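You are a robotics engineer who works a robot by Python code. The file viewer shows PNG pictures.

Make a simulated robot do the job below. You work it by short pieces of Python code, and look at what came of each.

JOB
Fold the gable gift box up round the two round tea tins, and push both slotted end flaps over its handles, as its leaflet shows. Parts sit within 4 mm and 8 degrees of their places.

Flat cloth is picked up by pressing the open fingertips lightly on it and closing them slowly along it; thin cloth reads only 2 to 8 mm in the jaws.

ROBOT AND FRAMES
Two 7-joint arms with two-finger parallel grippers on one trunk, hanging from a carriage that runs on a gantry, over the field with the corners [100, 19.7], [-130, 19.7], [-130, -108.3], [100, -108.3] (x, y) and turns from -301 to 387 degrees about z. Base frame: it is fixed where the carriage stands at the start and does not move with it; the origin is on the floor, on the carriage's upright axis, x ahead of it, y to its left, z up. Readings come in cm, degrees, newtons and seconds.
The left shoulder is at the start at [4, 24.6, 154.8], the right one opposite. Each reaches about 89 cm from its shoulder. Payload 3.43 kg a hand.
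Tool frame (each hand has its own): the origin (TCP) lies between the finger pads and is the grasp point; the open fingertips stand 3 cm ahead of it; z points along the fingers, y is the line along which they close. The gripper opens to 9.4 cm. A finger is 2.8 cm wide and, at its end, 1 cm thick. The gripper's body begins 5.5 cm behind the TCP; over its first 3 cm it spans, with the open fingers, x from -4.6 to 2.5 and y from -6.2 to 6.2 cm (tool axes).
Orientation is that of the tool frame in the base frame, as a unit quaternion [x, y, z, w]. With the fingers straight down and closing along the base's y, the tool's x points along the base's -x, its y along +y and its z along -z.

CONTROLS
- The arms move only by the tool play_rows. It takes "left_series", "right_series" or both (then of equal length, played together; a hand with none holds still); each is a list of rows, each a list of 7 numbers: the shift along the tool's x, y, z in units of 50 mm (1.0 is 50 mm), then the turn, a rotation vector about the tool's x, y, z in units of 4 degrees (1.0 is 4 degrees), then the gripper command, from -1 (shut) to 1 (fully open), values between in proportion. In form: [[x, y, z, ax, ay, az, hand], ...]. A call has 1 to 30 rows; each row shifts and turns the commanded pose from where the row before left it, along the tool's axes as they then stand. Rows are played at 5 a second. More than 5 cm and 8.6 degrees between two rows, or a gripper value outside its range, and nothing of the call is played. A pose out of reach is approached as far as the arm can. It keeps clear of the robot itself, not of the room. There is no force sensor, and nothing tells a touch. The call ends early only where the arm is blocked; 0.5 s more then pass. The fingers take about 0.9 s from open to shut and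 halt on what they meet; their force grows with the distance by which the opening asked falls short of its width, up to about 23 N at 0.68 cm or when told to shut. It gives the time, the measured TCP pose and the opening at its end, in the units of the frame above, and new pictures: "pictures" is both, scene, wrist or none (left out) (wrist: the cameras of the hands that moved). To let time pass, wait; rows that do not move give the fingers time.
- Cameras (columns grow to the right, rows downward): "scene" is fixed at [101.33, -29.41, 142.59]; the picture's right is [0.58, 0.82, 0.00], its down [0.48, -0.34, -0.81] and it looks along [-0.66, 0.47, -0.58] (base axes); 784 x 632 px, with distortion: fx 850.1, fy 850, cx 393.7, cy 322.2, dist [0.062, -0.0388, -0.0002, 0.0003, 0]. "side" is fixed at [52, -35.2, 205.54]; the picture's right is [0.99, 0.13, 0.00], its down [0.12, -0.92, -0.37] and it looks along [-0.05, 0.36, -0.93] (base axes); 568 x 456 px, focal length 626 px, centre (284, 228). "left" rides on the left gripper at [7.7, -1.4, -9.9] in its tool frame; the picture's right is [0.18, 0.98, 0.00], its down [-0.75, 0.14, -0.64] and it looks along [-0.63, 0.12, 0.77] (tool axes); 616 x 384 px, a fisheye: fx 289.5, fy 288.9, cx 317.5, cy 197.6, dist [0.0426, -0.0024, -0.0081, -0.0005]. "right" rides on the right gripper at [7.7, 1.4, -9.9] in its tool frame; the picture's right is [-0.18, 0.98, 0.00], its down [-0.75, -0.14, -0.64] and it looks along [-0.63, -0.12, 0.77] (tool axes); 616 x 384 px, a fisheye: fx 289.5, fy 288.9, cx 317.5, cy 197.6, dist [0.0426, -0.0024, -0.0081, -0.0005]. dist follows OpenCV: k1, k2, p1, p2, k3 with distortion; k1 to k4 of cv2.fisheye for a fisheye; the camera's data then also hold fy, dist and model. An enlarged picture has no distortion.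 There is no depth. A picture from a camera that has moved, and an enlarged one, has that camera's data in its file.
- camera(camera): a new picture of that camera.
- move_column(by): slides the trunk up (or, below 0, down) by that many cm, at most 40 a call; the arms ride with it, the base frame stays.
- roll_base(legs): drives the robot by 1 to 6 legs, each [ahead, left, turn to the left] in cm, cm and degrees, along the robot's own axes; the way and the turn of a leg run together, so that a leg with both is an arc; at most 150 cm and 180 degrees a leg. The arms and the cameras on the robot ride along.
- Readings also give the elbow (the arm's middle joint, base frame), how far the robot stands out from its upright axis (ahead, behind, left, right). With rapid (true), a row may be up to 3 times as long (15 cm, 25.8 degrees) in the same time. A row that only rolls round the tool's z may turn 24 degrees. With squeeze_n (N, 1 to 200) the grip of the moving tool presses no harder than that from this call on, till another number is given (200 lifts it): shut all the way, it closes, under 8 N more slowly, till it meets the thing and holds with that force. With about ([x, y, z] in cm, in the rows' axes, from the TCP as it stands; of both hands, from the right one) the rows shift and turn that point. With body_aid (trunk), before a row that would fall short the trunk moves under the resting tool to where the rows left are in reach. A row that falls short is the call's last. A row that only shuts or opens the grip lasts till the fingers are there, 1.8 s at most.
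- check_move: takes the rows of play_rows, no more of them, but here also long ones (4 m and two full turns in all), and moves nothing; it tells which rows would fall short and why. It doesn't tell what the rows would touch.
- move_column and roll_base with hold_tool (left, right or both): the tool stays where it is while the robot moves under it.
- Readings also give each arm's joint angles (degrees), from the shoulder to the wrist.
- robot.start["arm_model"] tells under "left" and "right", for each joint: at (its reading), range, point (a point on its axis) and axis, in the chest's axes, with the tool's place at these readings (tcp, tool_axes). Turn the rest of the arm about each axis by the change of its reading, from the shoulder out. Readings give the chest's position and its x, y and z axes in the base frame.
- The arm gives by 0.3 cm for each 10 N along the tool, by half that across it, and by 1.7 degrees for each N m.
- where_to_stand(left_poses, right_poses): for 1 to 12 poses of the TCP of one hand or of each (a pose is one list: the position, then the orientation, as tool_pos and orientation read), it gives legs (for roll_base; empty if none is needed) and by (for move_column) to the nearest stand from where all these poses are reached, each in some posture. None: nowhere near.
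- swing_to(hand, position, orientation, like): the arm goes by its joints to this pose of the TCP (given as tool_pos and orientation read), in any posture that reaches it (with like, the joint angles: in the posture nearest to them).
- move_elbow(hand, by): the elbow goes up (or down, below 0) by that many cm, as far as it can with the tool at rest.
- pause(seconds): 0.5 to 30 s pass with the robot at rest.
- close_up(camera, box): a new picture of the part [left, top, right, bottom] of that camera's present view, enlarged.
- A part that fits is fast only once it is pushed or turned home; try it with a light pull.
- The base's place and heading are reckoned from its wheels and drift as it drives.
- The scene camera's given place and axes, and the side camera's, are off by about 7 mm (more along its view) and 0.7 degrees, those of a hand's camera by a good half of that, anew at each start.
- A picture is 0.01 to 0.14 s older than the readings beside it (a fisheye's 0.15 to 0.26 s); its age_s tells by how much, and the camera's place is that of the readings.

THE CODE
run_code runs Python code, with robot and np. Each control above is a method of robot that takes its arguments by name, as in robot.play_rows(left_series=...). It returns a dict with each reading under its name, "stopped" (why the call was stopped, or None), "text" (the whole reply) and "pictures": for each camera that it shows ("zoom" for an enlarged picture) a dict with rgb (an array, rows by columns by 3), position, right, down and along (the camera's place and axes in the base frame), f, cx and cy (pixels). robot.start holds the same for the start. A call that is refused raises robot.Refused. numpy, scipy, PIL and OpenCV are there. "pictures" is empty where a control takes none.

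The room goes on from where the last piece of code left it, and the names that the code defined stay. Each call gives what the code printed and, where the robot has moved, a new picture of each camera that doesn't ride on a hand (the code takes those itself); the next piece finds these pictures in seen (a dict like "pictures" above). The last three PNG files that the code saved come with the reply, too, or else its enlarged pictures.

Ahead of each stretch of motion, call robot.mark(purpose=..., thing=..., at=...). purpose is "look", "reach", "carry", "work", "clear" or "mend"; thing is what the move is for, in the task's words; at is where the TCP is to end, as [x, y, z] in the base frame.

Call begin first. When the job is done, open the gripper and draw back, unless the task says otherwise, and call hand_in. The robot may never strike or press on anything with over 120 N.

Request:
begin()

```text
The code runs in /workdir/runs/start0.
time: 0.0
left_tool_pos: [44.81, 44.46, 109.21]
left_orientation: [0.0, 1.0, -0.001, 0.0]
left_gripper_width: 9.42
left_joint angles: [9.3, 6.9, 21.1, 93.3, 12.0, -104.8, -33.6]
left_elbow: [12.13, 29.46, 122.32]
right_tool_pos: [45.44, -9.12, 106.74]
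right_orientation: [-0.001, 1.0, -0.001, 0.001]
right_gripper_width: 9.4
right_joint angles: [8.0, -3.3, -19.6, 92.6, -2.2, -101.3, 22.0]
right_elbow: [11.84, -21.68, 121.68]
trunk travel left (down, up): [-78.1, 0.0]
robot x, y, heading: [-0.01, 0.02, -0.0]
stands out: [50.4, 9.4, 50.6, 30.7]
chest position: [-0.13, 0.11, 154.71]
chest axes: [[1.0, 0.0, 0.0], [0.0, 1.0, 0.0], [0.0, 0.0, 1.0]]
at 0 s; pictures: scene, side
```

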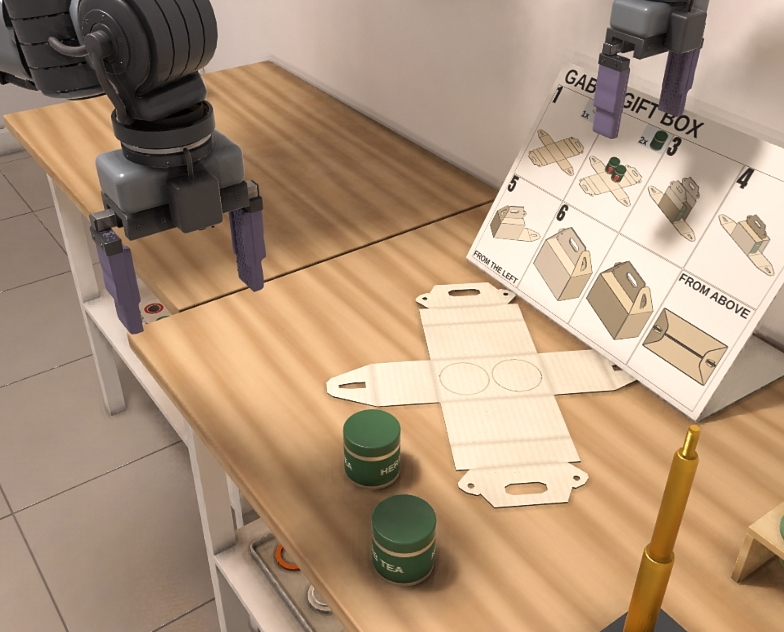

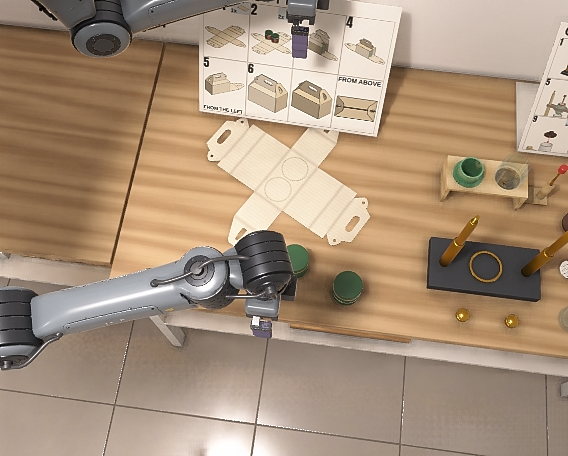

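```python
import numpy as np, cv2, json
from PIL import Image
print(robot.start.keys())
for k,v in robot.start.items():
    if k not in('pictures','text'): print(k, v)
for k,p in robot.start['pictures'].items():
    print(k,{a:b for a,b in p.items() if a!='rgb'})
r=robot.close_up(camera='scene',box=[460,50,784,420])
print(r['text'])
r2=robot.close_up(camera='side',box=[190,0,410,140])
r3=robot.close_up(camera='side',box=[190,100,390,260])
```

```text
dict_keys(['stopped', 'text', 'time', 'left_tool_pos', 'left_orientation', 'left_gripper_width', 'left_joint angles', 'left_elbow', 'right_tool_pos', 'right_orientation', 'right_gripper_width', 'right_joint angles', 'right_elbow', 'trunk travel left (down, up)', 'robot x, y, heading', 'stands out', 'chest position', 'chest axes', 'pictures', 'arm_model'])
stopped None
time 0.0
left_tool_pos [44.81, 44.46, 109.21]
left_orientation [0.0, 1.0, -0.001, 0.0]
left_gripper_width 9.42
left_joint angles [9.3, 6.9, 21.1, 93.3, 12.0, -104.8, -33.6]
left_elbow [12.13, 29.46, 122.32]
right_tool_pos [45.44, -9.12, 106.74]
right_orientation [-0.001, 1.0, -0.001, 0.001]
right_gripper_width 9.4
right_joint angles [8.0, -3.3, -19.6, 92.6, -2.2, -101.3, 22.0]
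right_elbow [11.84, -21.68, 121.68]
trunk travel left (down, up) [-78.1, 0.0]
robot x, y, heading [-0.01, 0.02, -0.0]
stands out [50.4, 9.4, 50.6, 30.7]
chest position [-0.13, 0.11, 154.71]
chest axes [[1.0, 0.0, 0.0], [0.0, 1.0, 0.0], [0.0, 0.0, 1.0]]
arm_model {'left': {'at': [9.3, 6.95, 21.1, 93.35, 11.99, -104.84, -33.56], 'range': [[-66.0, 170.0], [-23.0, 147.0], [-147.0, 147.0], [2.0, 144.0], [-84.0, 84.0], [-115.0, 115.0], [-172.0, 172.0]], 'point': [[4.0, 17.32, 0.0], [4.0, 24.62, 0.0], [5.63, 25.85, -9.95], [12.29, 29.83, -32.58], [38.51, 40.18, -28.51], [44.8, 44.35, -26.51], [44.8, 44.35, -32.01]], 'axis': [[0.0, -1.0, 0.0], [0.9869, 0.0, 0.1616], [-0.1604, -0.121, 0.9796], [0.3736, -0.9261, -0.0532], [-0.2135, -0.1416, 0.9666], [0.5529, -0.8332, 0.0], [0.0, 0.0, 1.0]], 'slides': [False, False, False, False, False, False, False], 'tcp': [44.81, 44.35, -45.51], 'tool_axes': [[-1.0, -0.0001, 0.0], [-0.0001, 1.0, 0.0], [0.0, 0.0, -1.0]]}, 'right': {'at': [8.01, -3.32, -19.58, 92.59, -2.16, -101.26, 21.97], 'range': [[-66.0, 170.0], [-23.0, 147.0], [-147.0, 147.0], [2.0, 144.0], [-84.0, 84.0], [-115.0, 115.0], [-172.0, 172.0]], 'point': [[4.0, -17.32, 0.0], [4.0, -24.62, 0.0], [5.41, -24.03, -10.05], [11.62, -21.61, -33.02], [38.31, -11.99, -30.57], [45.42, -9.13, -29.04], [45.42, -9.13, -34.54]], 'axis': [[0.0, -1.0, 0.0], [-0.9902, 0.0, -0.1394], [0.1392, 0.058, -0.9886], [0.3395, -0.9406, -0.0074], [0.1811, 0.073, -0.9808], [0.3741, -0.9274, 0.0], [0.0, 0.0, -1.0]], 'slides': [False, False, False, False, False, False, False], 'tcp': [45.42, -9.13, -48.04], 'tool_axes': [[-1.0, 0.0, 0.0], [0.0, 1.0, 0.0], [0.0, 0.0, -1.0]]}}
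scene {'position': array([101.33, -29.41, 142.59]), 'right': array([0.5767, 0.817 , 0.    ]), 'down': array([ 0.4767, -0.3365, -0.8121]), 'along': array([-0.6634,  0.4683, -0.5835]), 'f': 850.1, 'cx': 393.7, 'cy': 322.2, 'fy': 850.0, 'dist': array([ 0.062 , -0.0388, -0.0002,  0.0003,  0.    ]), 'model': 'radial', 'age_s': 0.047}
right {'position': array([ 37.75,  -7.64, 116.68]), 'right': array([ 0.1834,  0.983 , -0.001 ]), 'down': array([ 0.7536, -0.14  ,  0.6422]), 'along': array([ 0.6312, -0.1185, -0.7665]), 'f': 289.5, 'cx': 317.5, 'cy': 197.6, 'fy': 288.9, 'dist': array([ 0.0426, -0.0024, -0.0081, -0.0005]), 'model': 'fisheye', 'age_s': 0.213}
left {'position': array([ 37.13,  42.86, 119.06]), 'right': array([-0.1836,  0.983 ,  0.    ]), 'down': array([0.7526, 0.1405, 0.6433]), 'along': array([ 0.6324,  0.1182, -0.7656]), 'f': 289.5, 'cx': 317.5, 'cy': 197.6, 'fy': 288.9, 'dist': array([ 0.0426, -0.0024, -0.0081, -0.0005]), 'model': 'fisheye', 'age_s': 0.218}
side {'position': array([ 52.  , -35.2 , 205.54]), 'right': array([0.992 , 0.1262, 0.    ]), 'down': array([ 0.1173, -0.9226, -0.3674]), 'along': array([-0.0464,  0.3645, -0.93  ]), 'f': 626.4, 'cx': 284.0, 'cy': 228.0, 'age_s': 0.035}
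1.73 times; it has an f, cx and cy of its own
at 3 s; pictures: 002_zoom.png, 003_zoom.png, 004_zoom.png
```

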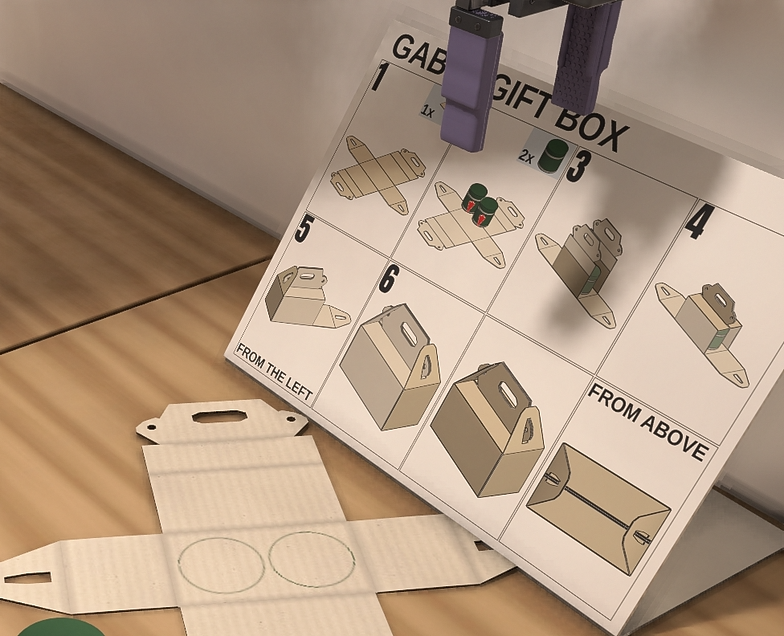

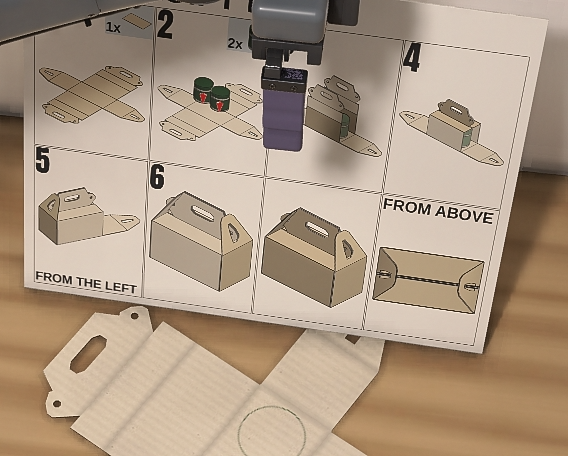

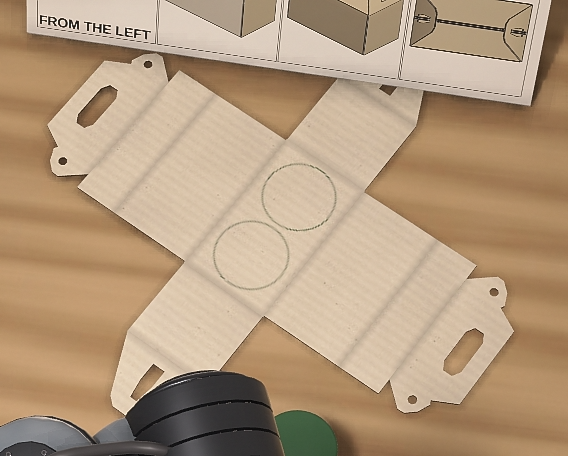

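```python
def zoom(cam,box,name=None):
    r=robot.close_up(camera=cam,box=box)
    p=r['pictures']['zoom']
    if name: Image.fromarray(p['rgb']).save(name)
    return p
z1=zoom('scene',[520,100,660,215],'a.png')
z2=zoom('scene',[635,160,784,290],'b.png')
z3=zoom('scene',[470,190,620,315],'c.png')
```

```text
at 6 s; pictures: a.png, b.png, c.png
```

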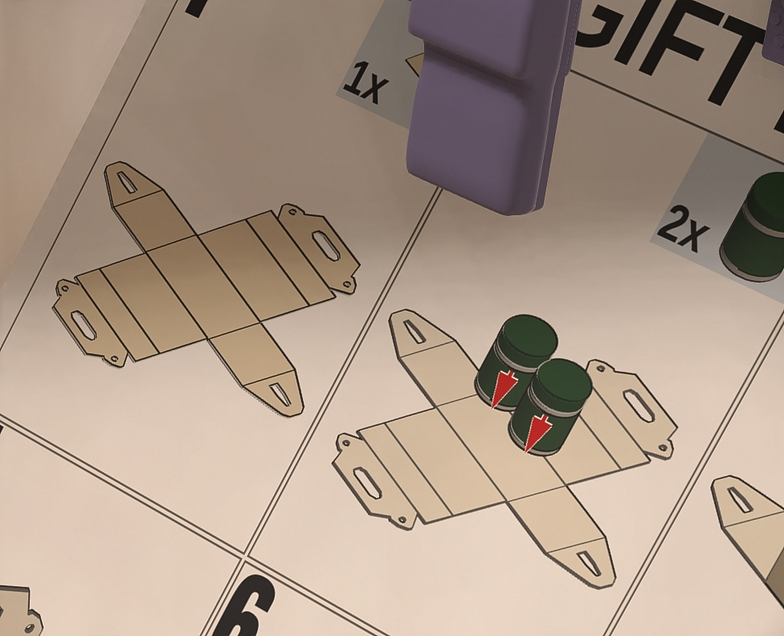

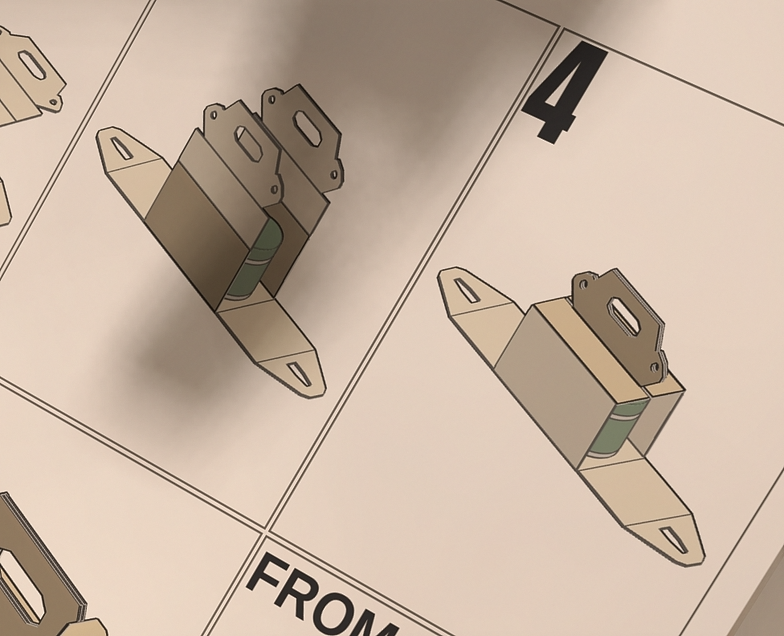

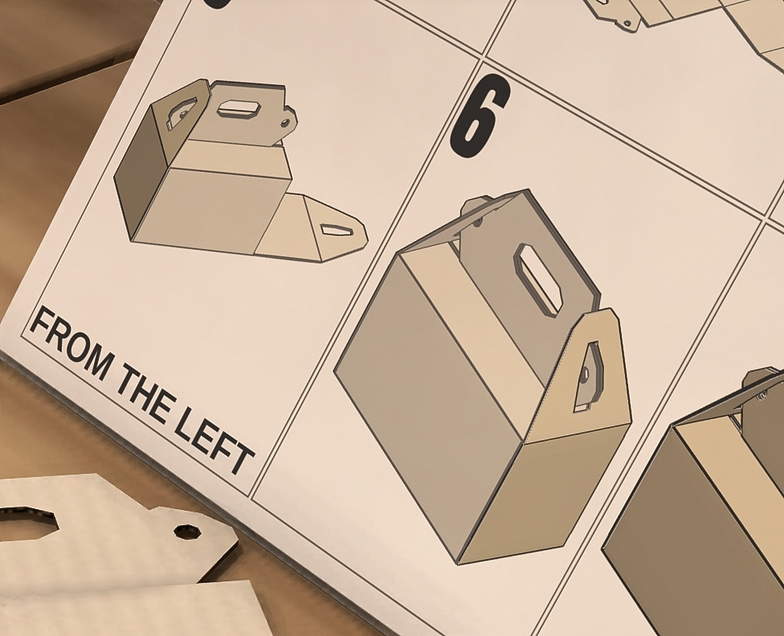

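```python
z1=zoom('scene',[575,250,735,395],'a.png')
z2=zoom('side',[200,55,300,125],'b.png')
z3=zoom('side',[285,60,385,135],'c.png')
```

```text
at 9 s; pictures: a.png, b.png, c.png
```

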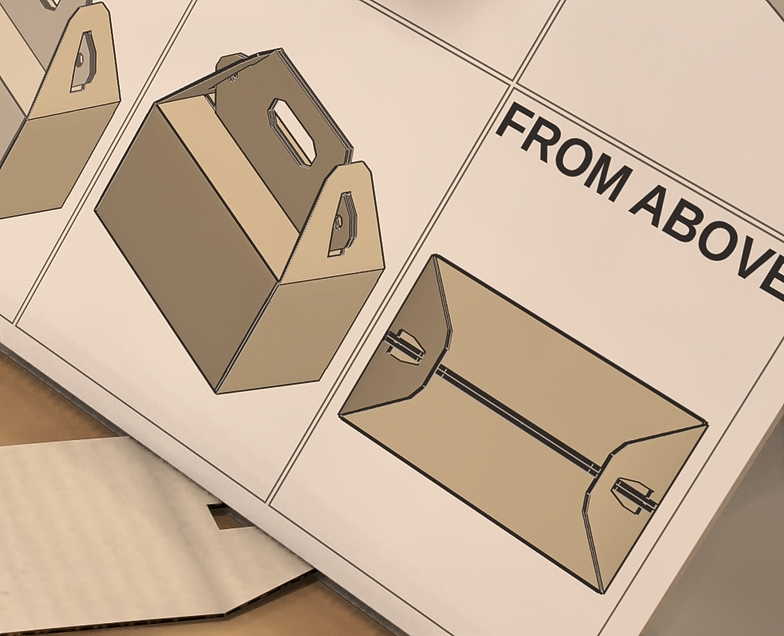

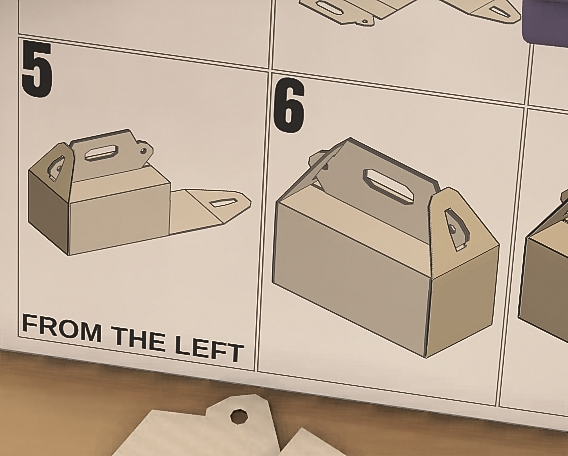

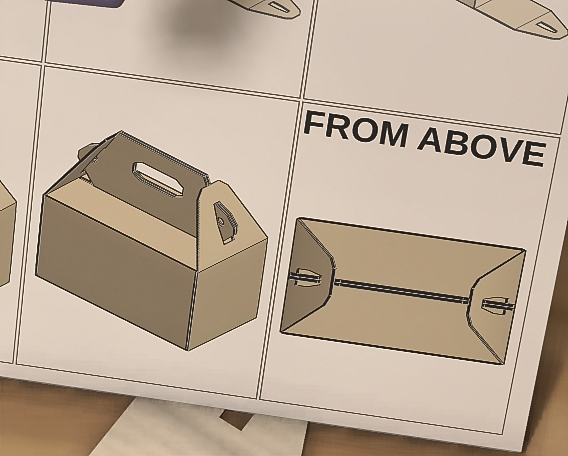

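```python
S1=zoom('scene',[320,265,650,531],'a.png')
D1=zoom('side',[195,105,385,258],'b.png')
print({a:b for a,b in S1.items() if a!='rgb'}); print({a:b for a,b in D1.items() if a!='rgb'})
print(S1['rgb'].shape,D1['rgb'].shape)
Image.fromarray(np.hstack([robot.start['pictures']['left']['rgb'],robot.start['pictures']['right']['rgb']])).save('c.png')
```

```text
{'position': array([101.33, -29.41, 142.59]), 'right': array([0.5767, 0.817 , 0.    ]), 'down': array([ 0.4767, -0.3365, -0.8121]), 'along': array([-0.6634,  0.4683, -0.5835]), 'f': 2029.2, 'cx': 175.7, 'cy': 138.0, 'age_s': 0.025}
{'position': array([ 52.  , -35.2 , 205.54]), 'right': array([0.992 , 0.1262, 0.    ]), 'down': array([ 0.1173, -0.9226, -0.3674]), 'along': array([-0.0464,  0.3645, -0.93  ]), 'f': 1867.0, 'cx': 266.1, 'cy': 366.6, 'age_s': 0.019}
(636, 784, 3) (456, 568, 3)
at 12 s; pictures: a.png, b.png, c.png
```

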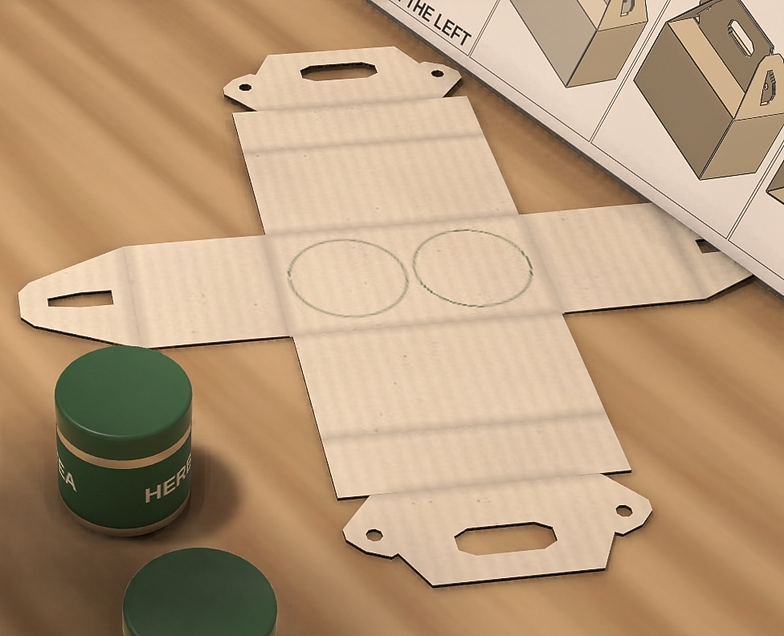

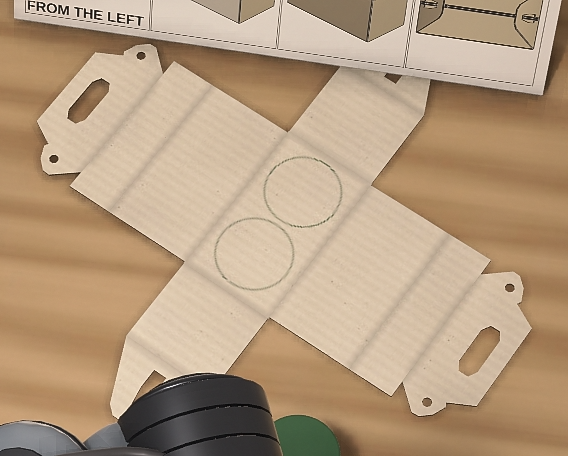

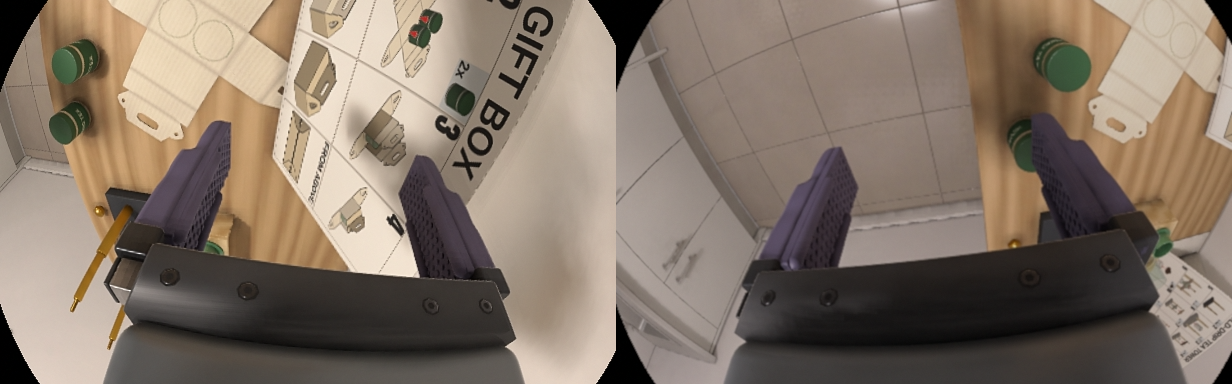

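```python
def ray(p,u,v):
    f=p['f']; fy=p.get('fy',f)
    if 'dist' in p and p.get('model')=='fisheye':
        K=np.array([[f,0,p['cx']],[0,fy,p['cy']],[0,0,1]])
        x,y=cv2.fisheye.undistortPoints(np.array([[[u,v]]],float),K,np.array(p['dist'],float)).ravel()
    elif 'dist' in p:
        K=np.array([[f,0,p['cx']],[0,fy,p['cy']],[0,0,1]])
        x,y=cv2.undistortPoints(np.array([[[u,v]]],float),K,np.array(p['dist'],float)).ravel()
    else:
        x=(u-p['cx'])/f; y=(v-p['cy'])/fy
    d=x*np.array(p['right'])+y*np.array(p['down'])+np.array(p['along'])
    return np.array(p['position'],float), d/np.linalg.norm(d)
def proj(p,P):
    P=np.atleast_2d(np.array(P,float))-np.array(p['position'])
    c=np.stack([P@np.array(p['right']),P@np.array(p['down']),P@np.array(p['along'])],1)
    f=p['f']; fy=p.get('fy',f)
    K=np.array([[f,0,p['cx']],[0,fy,p['cy']],[0,0,1]])
    if 'dist' in p and p.get('model')=='fisheye':
        uv,_=cv2.fisheye.projectPoints(c[:,None,:],np.zeros(3),np.zeros(3),K,np.array(p['dist'],float))
    elif 'dist' in p:
        uv,_=cv2.projectPoints(c,np.zeros(3),np.zeros(3),K,np.array(p['dist'],float))
    else:
        return np.stack([f*c[:,0]/c[:,2]+p['cx'],fy*c[:,1]/c[:,2]+p['cy']],1)
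    return uv.reshape(-1,2)
def tri(*obs):
    A=np.zeros((3,3));b=np.zeros(3);R=[]
    for p,u,v in obs:
        o,d=ray(p,u,v);M=np.eye(3)-np.outer(d,d);A+=M;b+=M@o;R.append((o,M))
    X=np.linalg.solve(A,b)
    return X,[round(float(np.linalg.norm(M@(X-o))),2) for o,M in R]
def onz(p,u,v,z):
    o,d=ray(p,u,v);return o+d*(z-o[2])/d[2]
np.set_printoptions(precision=2,suppress=True,linewidth=160)
pairs={'hole_a':((245,87.5),(54,159)),'hole_b':((438,73.5),(141,56)),'hole_c':((374,535.5),(427,402)),'hole_d':((624,511),(510,288)),
'c1':((233,113),(71,185)),'c2':((467,96),(175,62)),'c3':((337,497),(391,396)),'c4':((631,470),(490,262)),
'b1':((264,235),(185,261)),'b2':((519,214),(287,132)),'b3':((292,336),(270,318)),'b4':((563,313),(372,185)),
'circ1':((348,278),(254,254)),'circ2':((473,268),(303,192))}
for k,(a,b) in pairs.items():
    print(k,*tri((S1,*a),(D1,*b)))
```

```text
hole_a [27.31 28.42 79.04] [0.76, 0.76]
hole_b [32.46 38.17 79.04] [0.77, 0.77]
hole_c [57.38 12.54 78.99] [0.59, 0.59]
hole_d [62.54 22.22 79.04] [0.64, 0.64]
c1 [28.96 26.37 79.09] [0.76, 0.76]
c2 [35.17 37.93 79.12] [0.77, 0.77]
c3 [54.76 12.65 79.03] [0.59, 0.59]
c4 [60.93 24.23 78.98] [0.58, 0.58]
b1 [38.41 21.28 79.  ] [0.73, 0.73]
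b2 [44.55 33.05 78.95] [0.73, 0.73]
b3 [45.29 17.61 78.97] [0.64, 0.64]
b4 [51.49 29.4  78.93] [0.7, 0.7]
circ1 [43.43 22.6  78.91] [0.67, 0.67]
circ2 [46.4  28.18 78.9 ] [0.69, 0.69]
at 12 s; pictures: none, as the robot has not moved
```

```python
def rectify(p,O,U,V,ur,vr,s=30):
    us=np.arange(ur[0],ur[1],1/s); vs=np.arange(vr[1],vr[0],-1/s)
    uu,vv=np.meshgrid(us,vs)
    P=np.array(O)+uu.reshape(-1,1)*np.array(U)+vv.reshape(-1,1)*np.array(V)
    uv=proj(p,P).astype(np.float32).reshape(len(vs),len(us),2)
    return cv2.remap(p['rgb'],uv[...,0],uv[...,1],cv2.INTER_CUBIC)
def grid(im,ur,vr,s,step=1,col=(0,0,255)):
    im=im.copy(); ov=im.copy()
    for u in np.arange(np.ceil(ur[0]),ur[1],step):
        x=int(round((u-ur[0])*s)); cv2.line(ov,(x,0),(x,im.shape[0]),col,1); 
    for v in np.arange(np.ceil(vr[0]),vr[1],step):
        y=int(round((vr[1]-v)*s)); cv2.line(ov,(0,y),(im.shape[1],y),col,1)
    im=cv2.addWeighted(im,0.78,ov,0.22,0)
    for u in np.arange(np.ceil(ur[0]),ur[1],step):
        x=int(round((u-ur[0])*s)); cv2.putText(im,'%g'%u,(x+1,10),0,0.33,(0,0,0),1)
    for v in np.arange(np.ceil(vr[0]),vr[1],step):
        y=int(round((vr[1]-v)*s)); cv2.putText(im,'%g'%v,(1,y-1),0,0.33,(0,0,0),1)
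    return im
Pb=[onz(S1,*pairs[k][0],79) for k in ['hole_a','hole_b','hole_c','hole_d']]
O=np.mean(Pb,0); V=(Pb[2]+Pb[3]-Pb[0]-Pb[1]); V/=np.linalg.norm(V); U=np.cross([0,0,1],V)
print(O,U,V,np.degrees(np.arctan2(U[1],U[0])))
im=rectify(S1,O,V,U,(-22,22),(-22,22),28)
Image.fromarray(grid(im,(-22,22),(-22,22),28)).save('a.png')
sc=robot.start['pictures']['scene']; sd=robot.start['pictures']['side']
for k,a,b in [('leaflet BL',(467,257),(199,111)),('leaflet BR',(696,419),(377,137)),('table corner',(130,334),(111,278)),('tin1 top',(372,429),(296,258)),('tin2 top',(404,521),(347,285)),('pin tip',(694,428),(476,217))]:
    print(k,*tri((sc,*a),(sd,*b)))
for a in [(130,334),(345,631),(225,467)]: print(onz(sc,*a,78.8))
for a in [(111,278),(300,320),(567,357)]: print(onz(sd,*a,78.8))
```

```text
[44.89 24.55 79.  ] [ 0.46  0.89 -0.  ] [ 0.89 -0.46  0.  ] 62.37475729242332
leaflet BL [21.98 40.33 79.05] [0.74, 0.74]
leaflet BR [63.66 38.35 79.71] [0.69, 0.69]
table corner [10.82 -3.95 78.56] [2.55, 2.55]
tin1 top [49.09  5.42 84.68] [0.54, 0.54]
tin2 top [59.97  1.38 83.94] [0.43, 0.43]
pin tip [ 79.49   9.93 105.32] [0.4, 0.4]
[11.79 -6.72 78.8 ]
[63.17 -7.54 78.8 ]
[39.73 -7.33 78.8 ]
[10.91 -1.38 78.8 ]
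[51.51 -5.29 78.8 ]
[105.68  -6.02  78.8 ]
at 12 s; pictures: a.png
```

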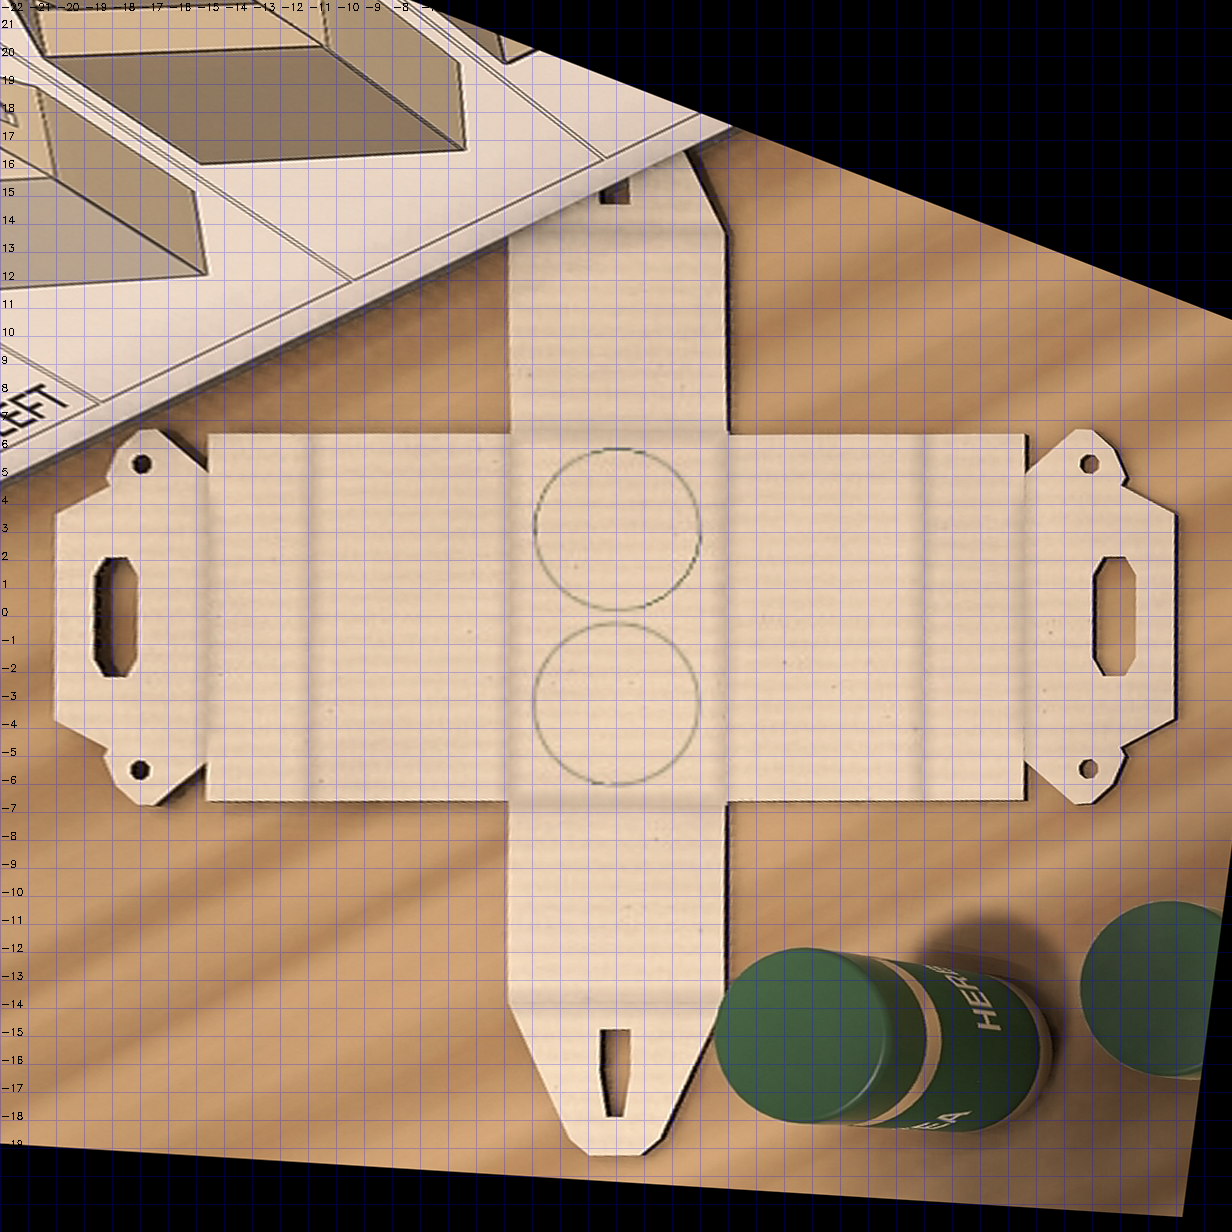

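```python
z1=zoom('scene',[455,430,595,535],'a.png')
z2=zoom('scene',[320,340,440,436],'b.png')
z3=zoom('scene',[80,180,280,342],'c.png')
```

```text
at 16 s; pictures: a.png, b.png, c.png
```

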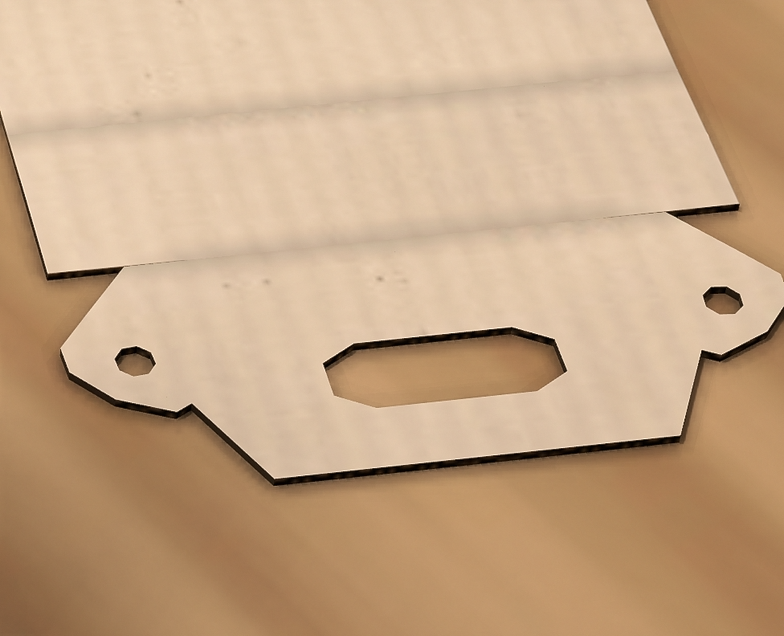

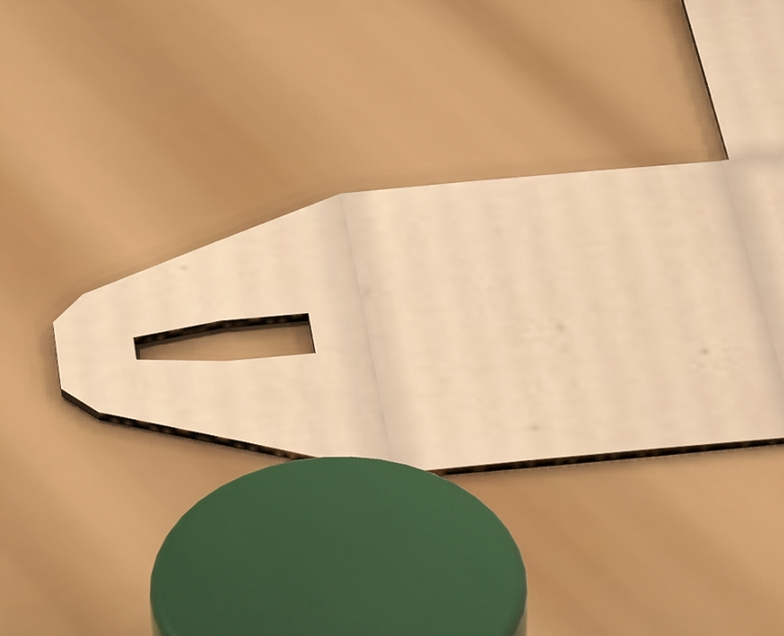

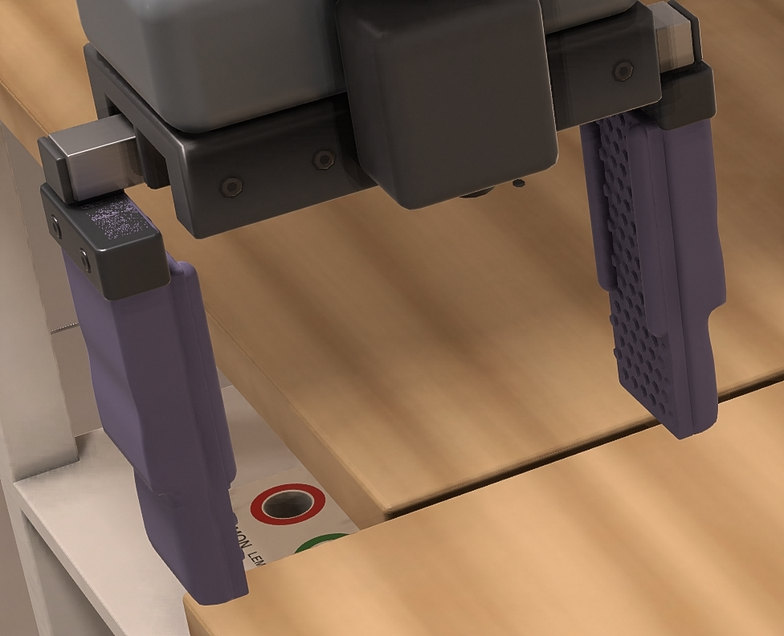

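```python
z4=zoom('scene',[580,330,740,440],'a.png')
ST=zoom('scene',[290,400,530,595],'b.png')
DT=zoom('side',[270,230,380,318],'c.png')
```

```text
at 18 s; pictures: a.png, b.png, c.png
```

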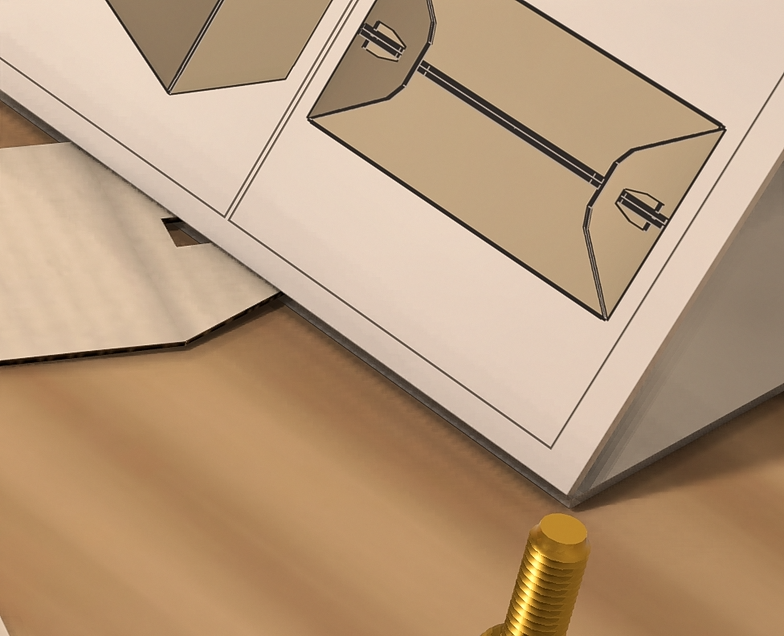

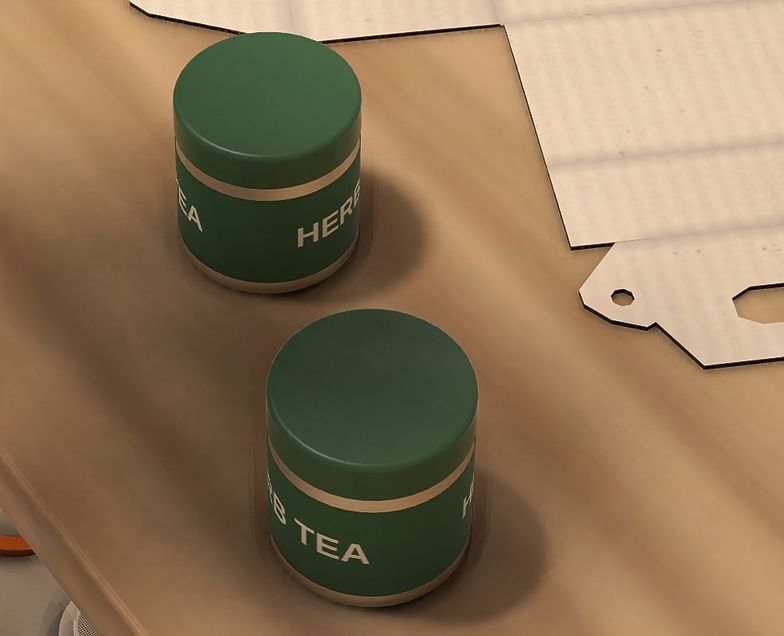

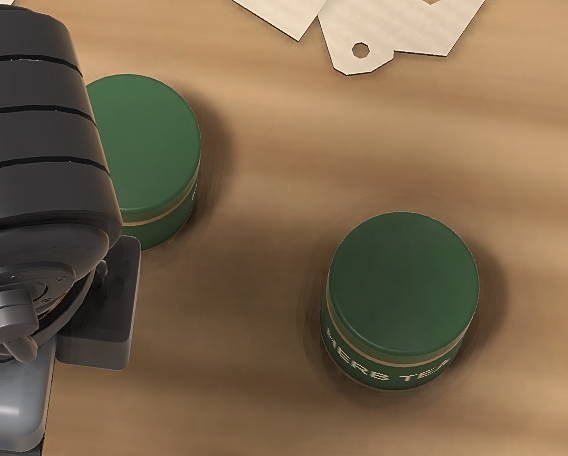

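```python
L1=zoom('left',[40,0,300,162],'a.png')
R1=zoom('right',[400,0,616,160],'b.png')
for p in (L1,R1): print({a:b for a,b in p.items() if a!='rgb'},p['rgb'].shape)
im=rectify(L1,O,V,U,(-22,22),(-22,22),20); im2=rectify(R1,O,V,U,(-22,22),(-22,22),20)
Image.fromarray(np.hstack([grid(im,(-22,22),(-22,22),20,2),grid(im2,(-22,22),(-22,22),20,2)])).save('c.png')
```

```text
{'position': array([ 37.13,  42.86, 119.06]), 'right': array([-0.18,  0.98,  0.  ]), 'down': array([0.75, 0.14, 0.64]), 'along': array([ 0.63,  0.12, -0.77]), 'f': 295.6, 'cx': 633.8, 'cy': 633.8, 'age_s': 0.204} (616, 616, 3)
{'position': array([ 37.75,  -7.64, 116.68]), 'right': array([ 0.18,  0.98, -0.  ]), 'down': array([ 0.75, -0.14,  0.64]), 'along': array([ 0.63, -0.12, -0.77]), 'f': 306.4, 'cx': -41.2, 'cy': 656.9, 'age_s': 0.192} (616, 616, 3)
at 21 s; pictures: a.png, b.png, c.png
```

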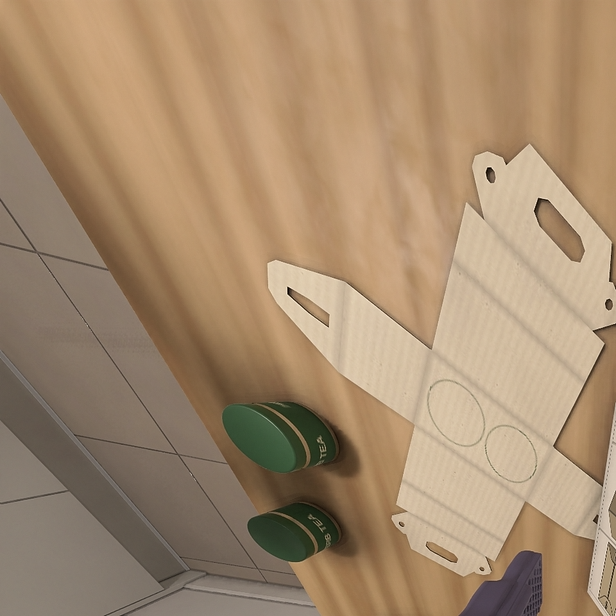

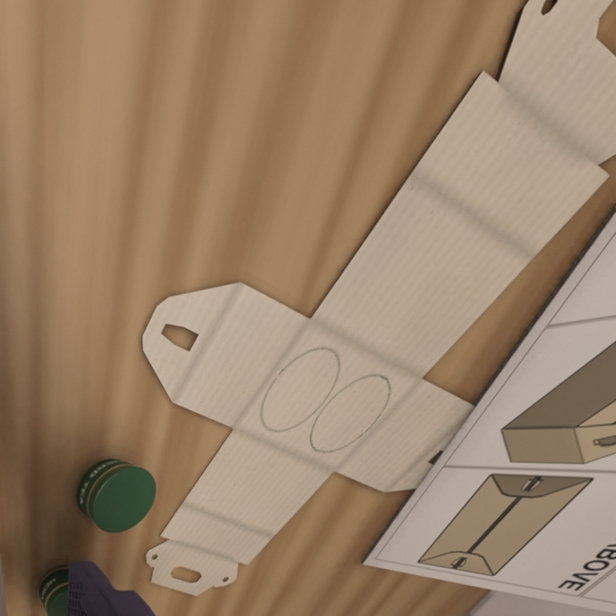

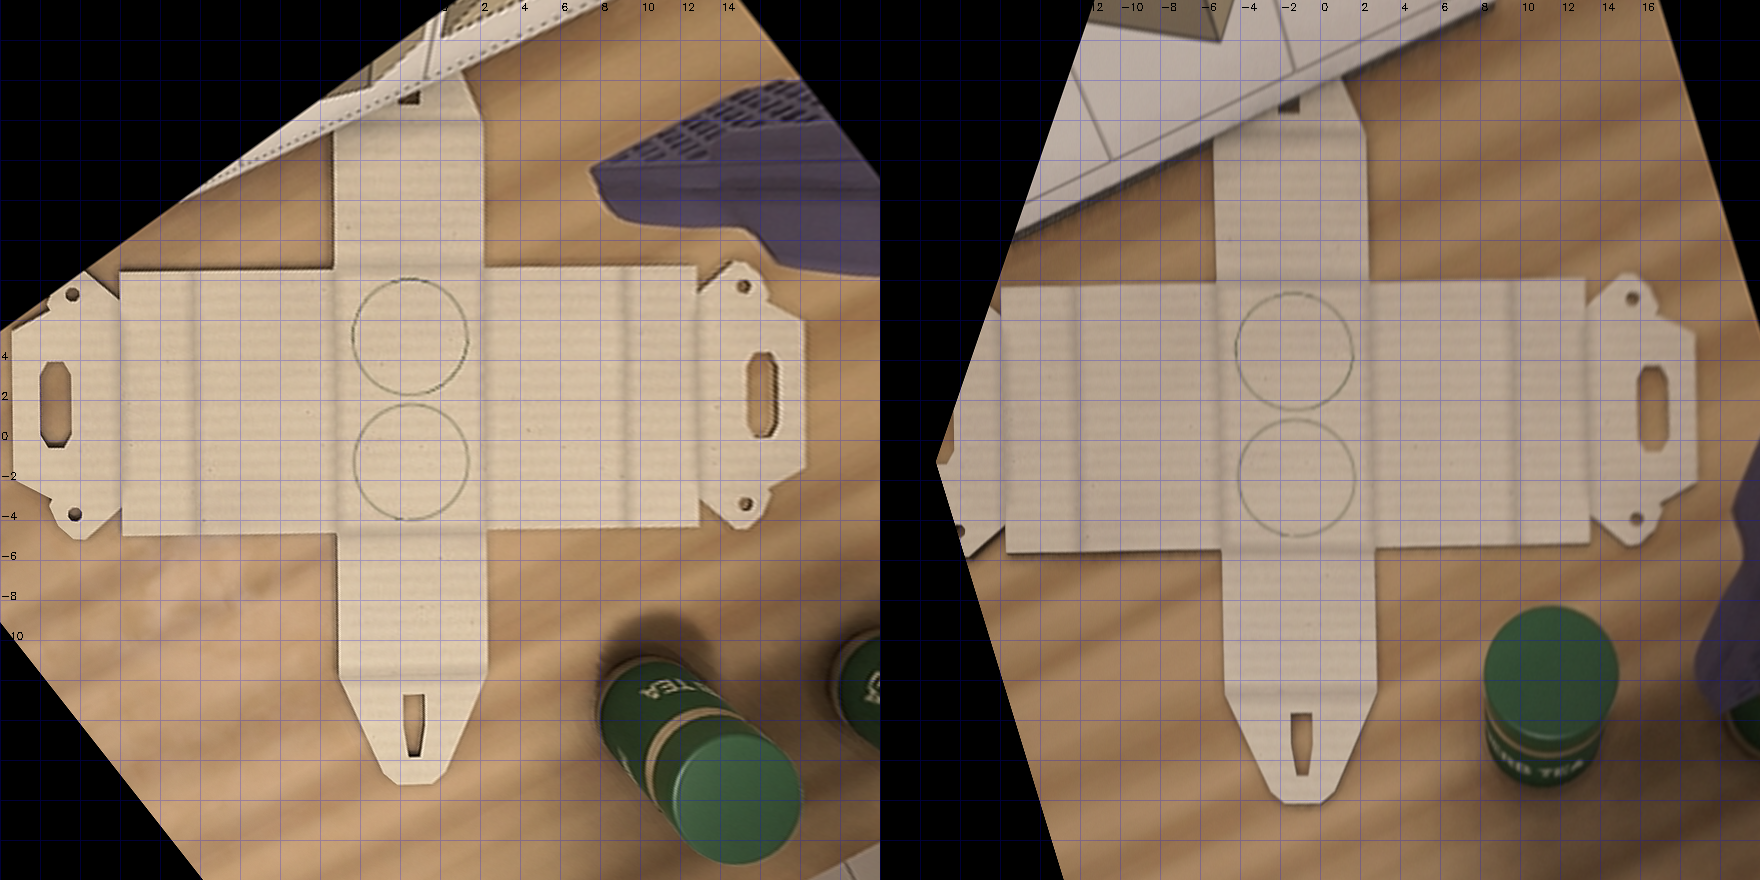

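```python
from scipy.spatial.transform import Rotation as Rot
ST0=robot.start
def toolpose(st,h): return np.array(st[h+'_tool_pos'],float), Rot.from_quat(st[h+'_orientation']).as_matrix()
def finger_segs(pos,R,w):
    segs=[]
    for s in (-1,1):
        c=[[x,s*(w/2+t),z] for z in (3,0) for x,t in ((-1.4,0),(1.4,0),(1.4,1),(-1.4,1))]
        c=[pos+R@np.array(q) for q in c]
        for i in range(4): segs+= [(c[i],c[(i+1)%4]),(c[i],c[i+4])]
    return segs
def draw(p,segs,col=(255,255,0),im=None):
    im=p['rgb'].copy() if im is None else im
    for a,b in segs:
        uv=proj(p,np.linspace(a,b,6))
        cv2.polylines(im,[np.round(uv*16).astype(np.int32)],False,col,1,cv2.LINE_AA,4)
    return im
FR=zoom('scene',[90,200,280,354]); FL=zoom('scene',[580,30,720,143])
FRd=zoom('side',[225,280,305,344]); FLd=zoom('side',[262,0,342,64])
segs=finger_segs(*toolpose(ST0,'right'),9.4)+finger_segs(*toolpose(ST0,'left'),9.4)
Image.fromarray(np.hstack([draw(FR,segs)[:630],draw(FL,segs)[:630]])).save('a.png')
Image.fromarray(np.hstack([draw(FRd,segs),draw(FLd,segs)])).save('b.png')
LF=zoom('left',[150,90,500,290]);RF=zoom('right',[150,90,500,290])
Image.fromarray(np.hstack([draw(LF,finger_segs(*toolpose(ST0,'left'),9.4)),draw(RF,finger_segs(*toolpose(ST0,'right'),9.4))])).save('c.png')
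```

```text
at 25 s; pictures: a.png, b.png, c.png
```

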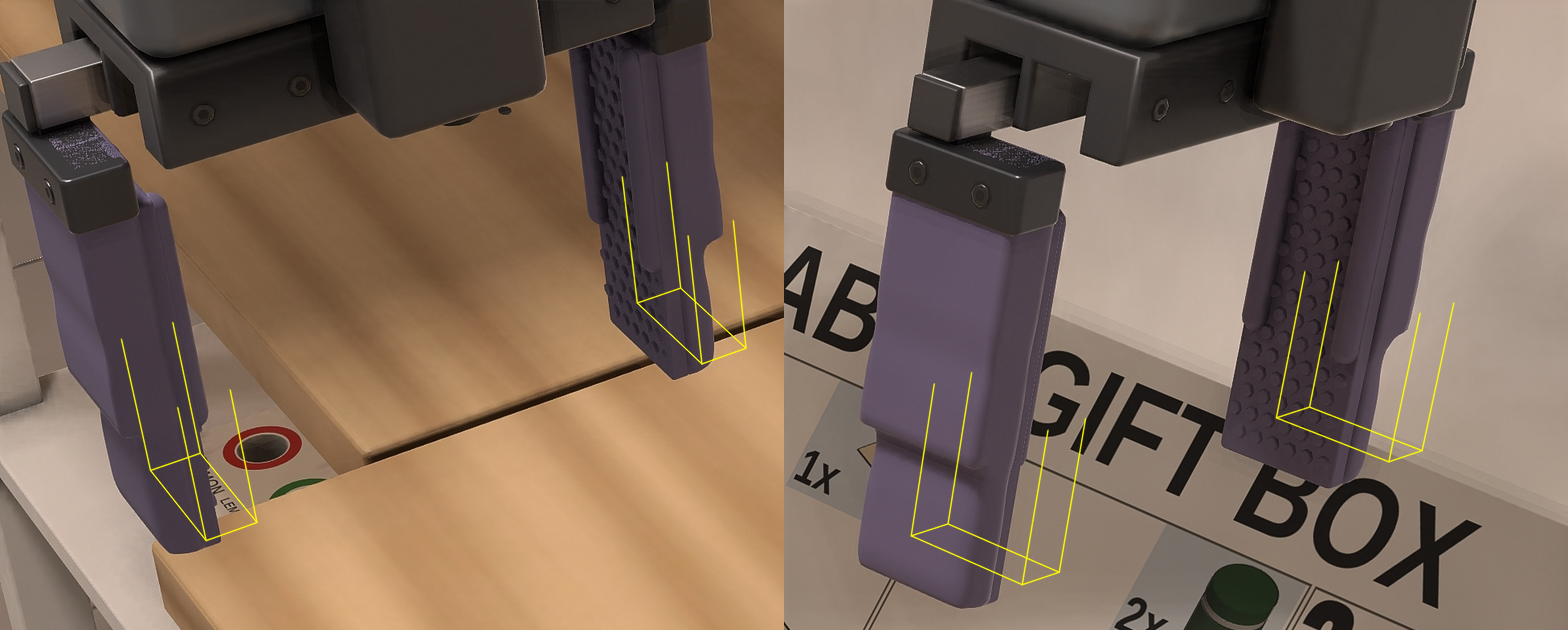

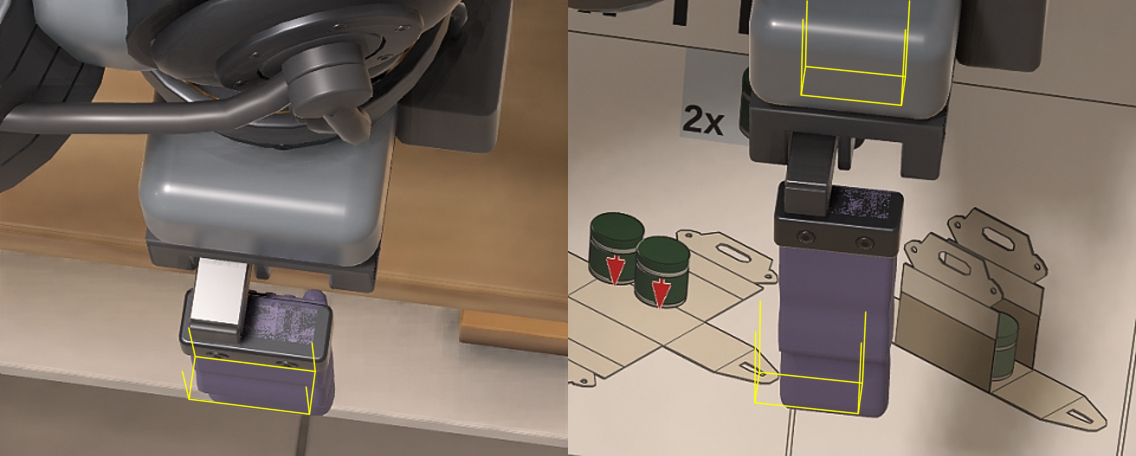

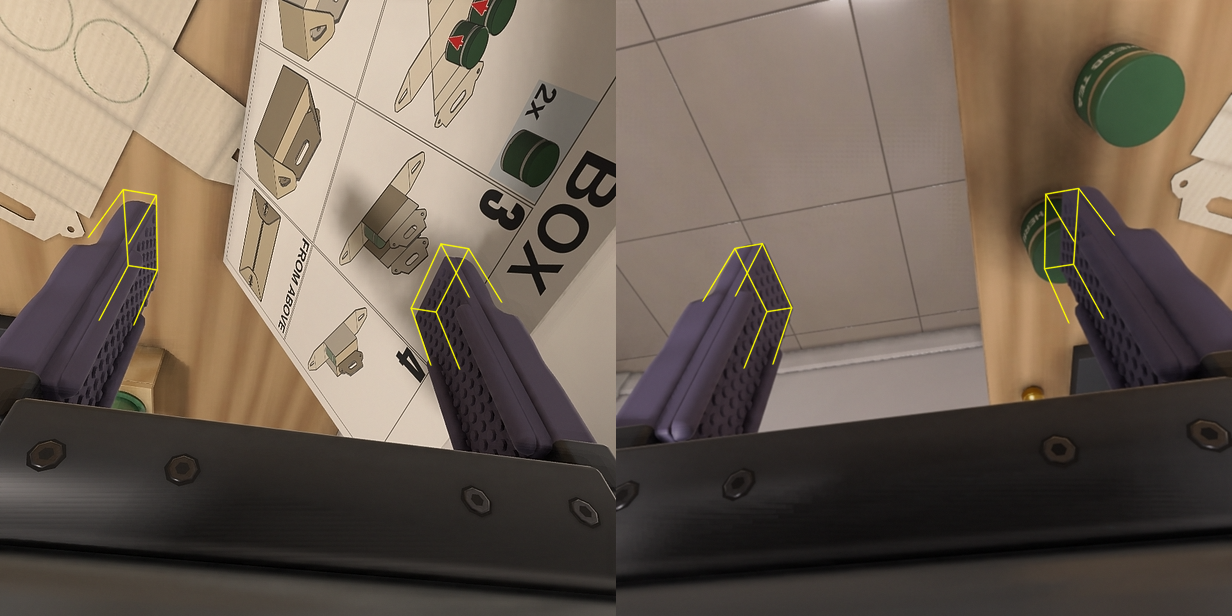

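```python
LFa=zoom('left',[180,100,270,190]);LFb=zoom('left',[375,135,465,225])
RFa=zoom('right',[175,130,265,220]);RFb=zoom('right',[385,95,475,185])
sl=finger_segs(*toolpose(ST0,'left'),9.4); sr=finger_segs(*toolpose(ST0,'right'),9.4)
def br(im,g=0.6): return (255*(im/255.)**g).astype(np.uint8)
Image.fromarray(br(np.hstack([draw(LFa,sl),draw(LFb,sl)]))).save('a.png')
Image.fromarray(br(np.hstack([draw(RFa,sr),draw(RFb,sr)]))).save('b.png')
print(LFa['rgb'].shape)
```

```text
(616, 616, 3)
at 28 s; pictures: a.png, b.png
```

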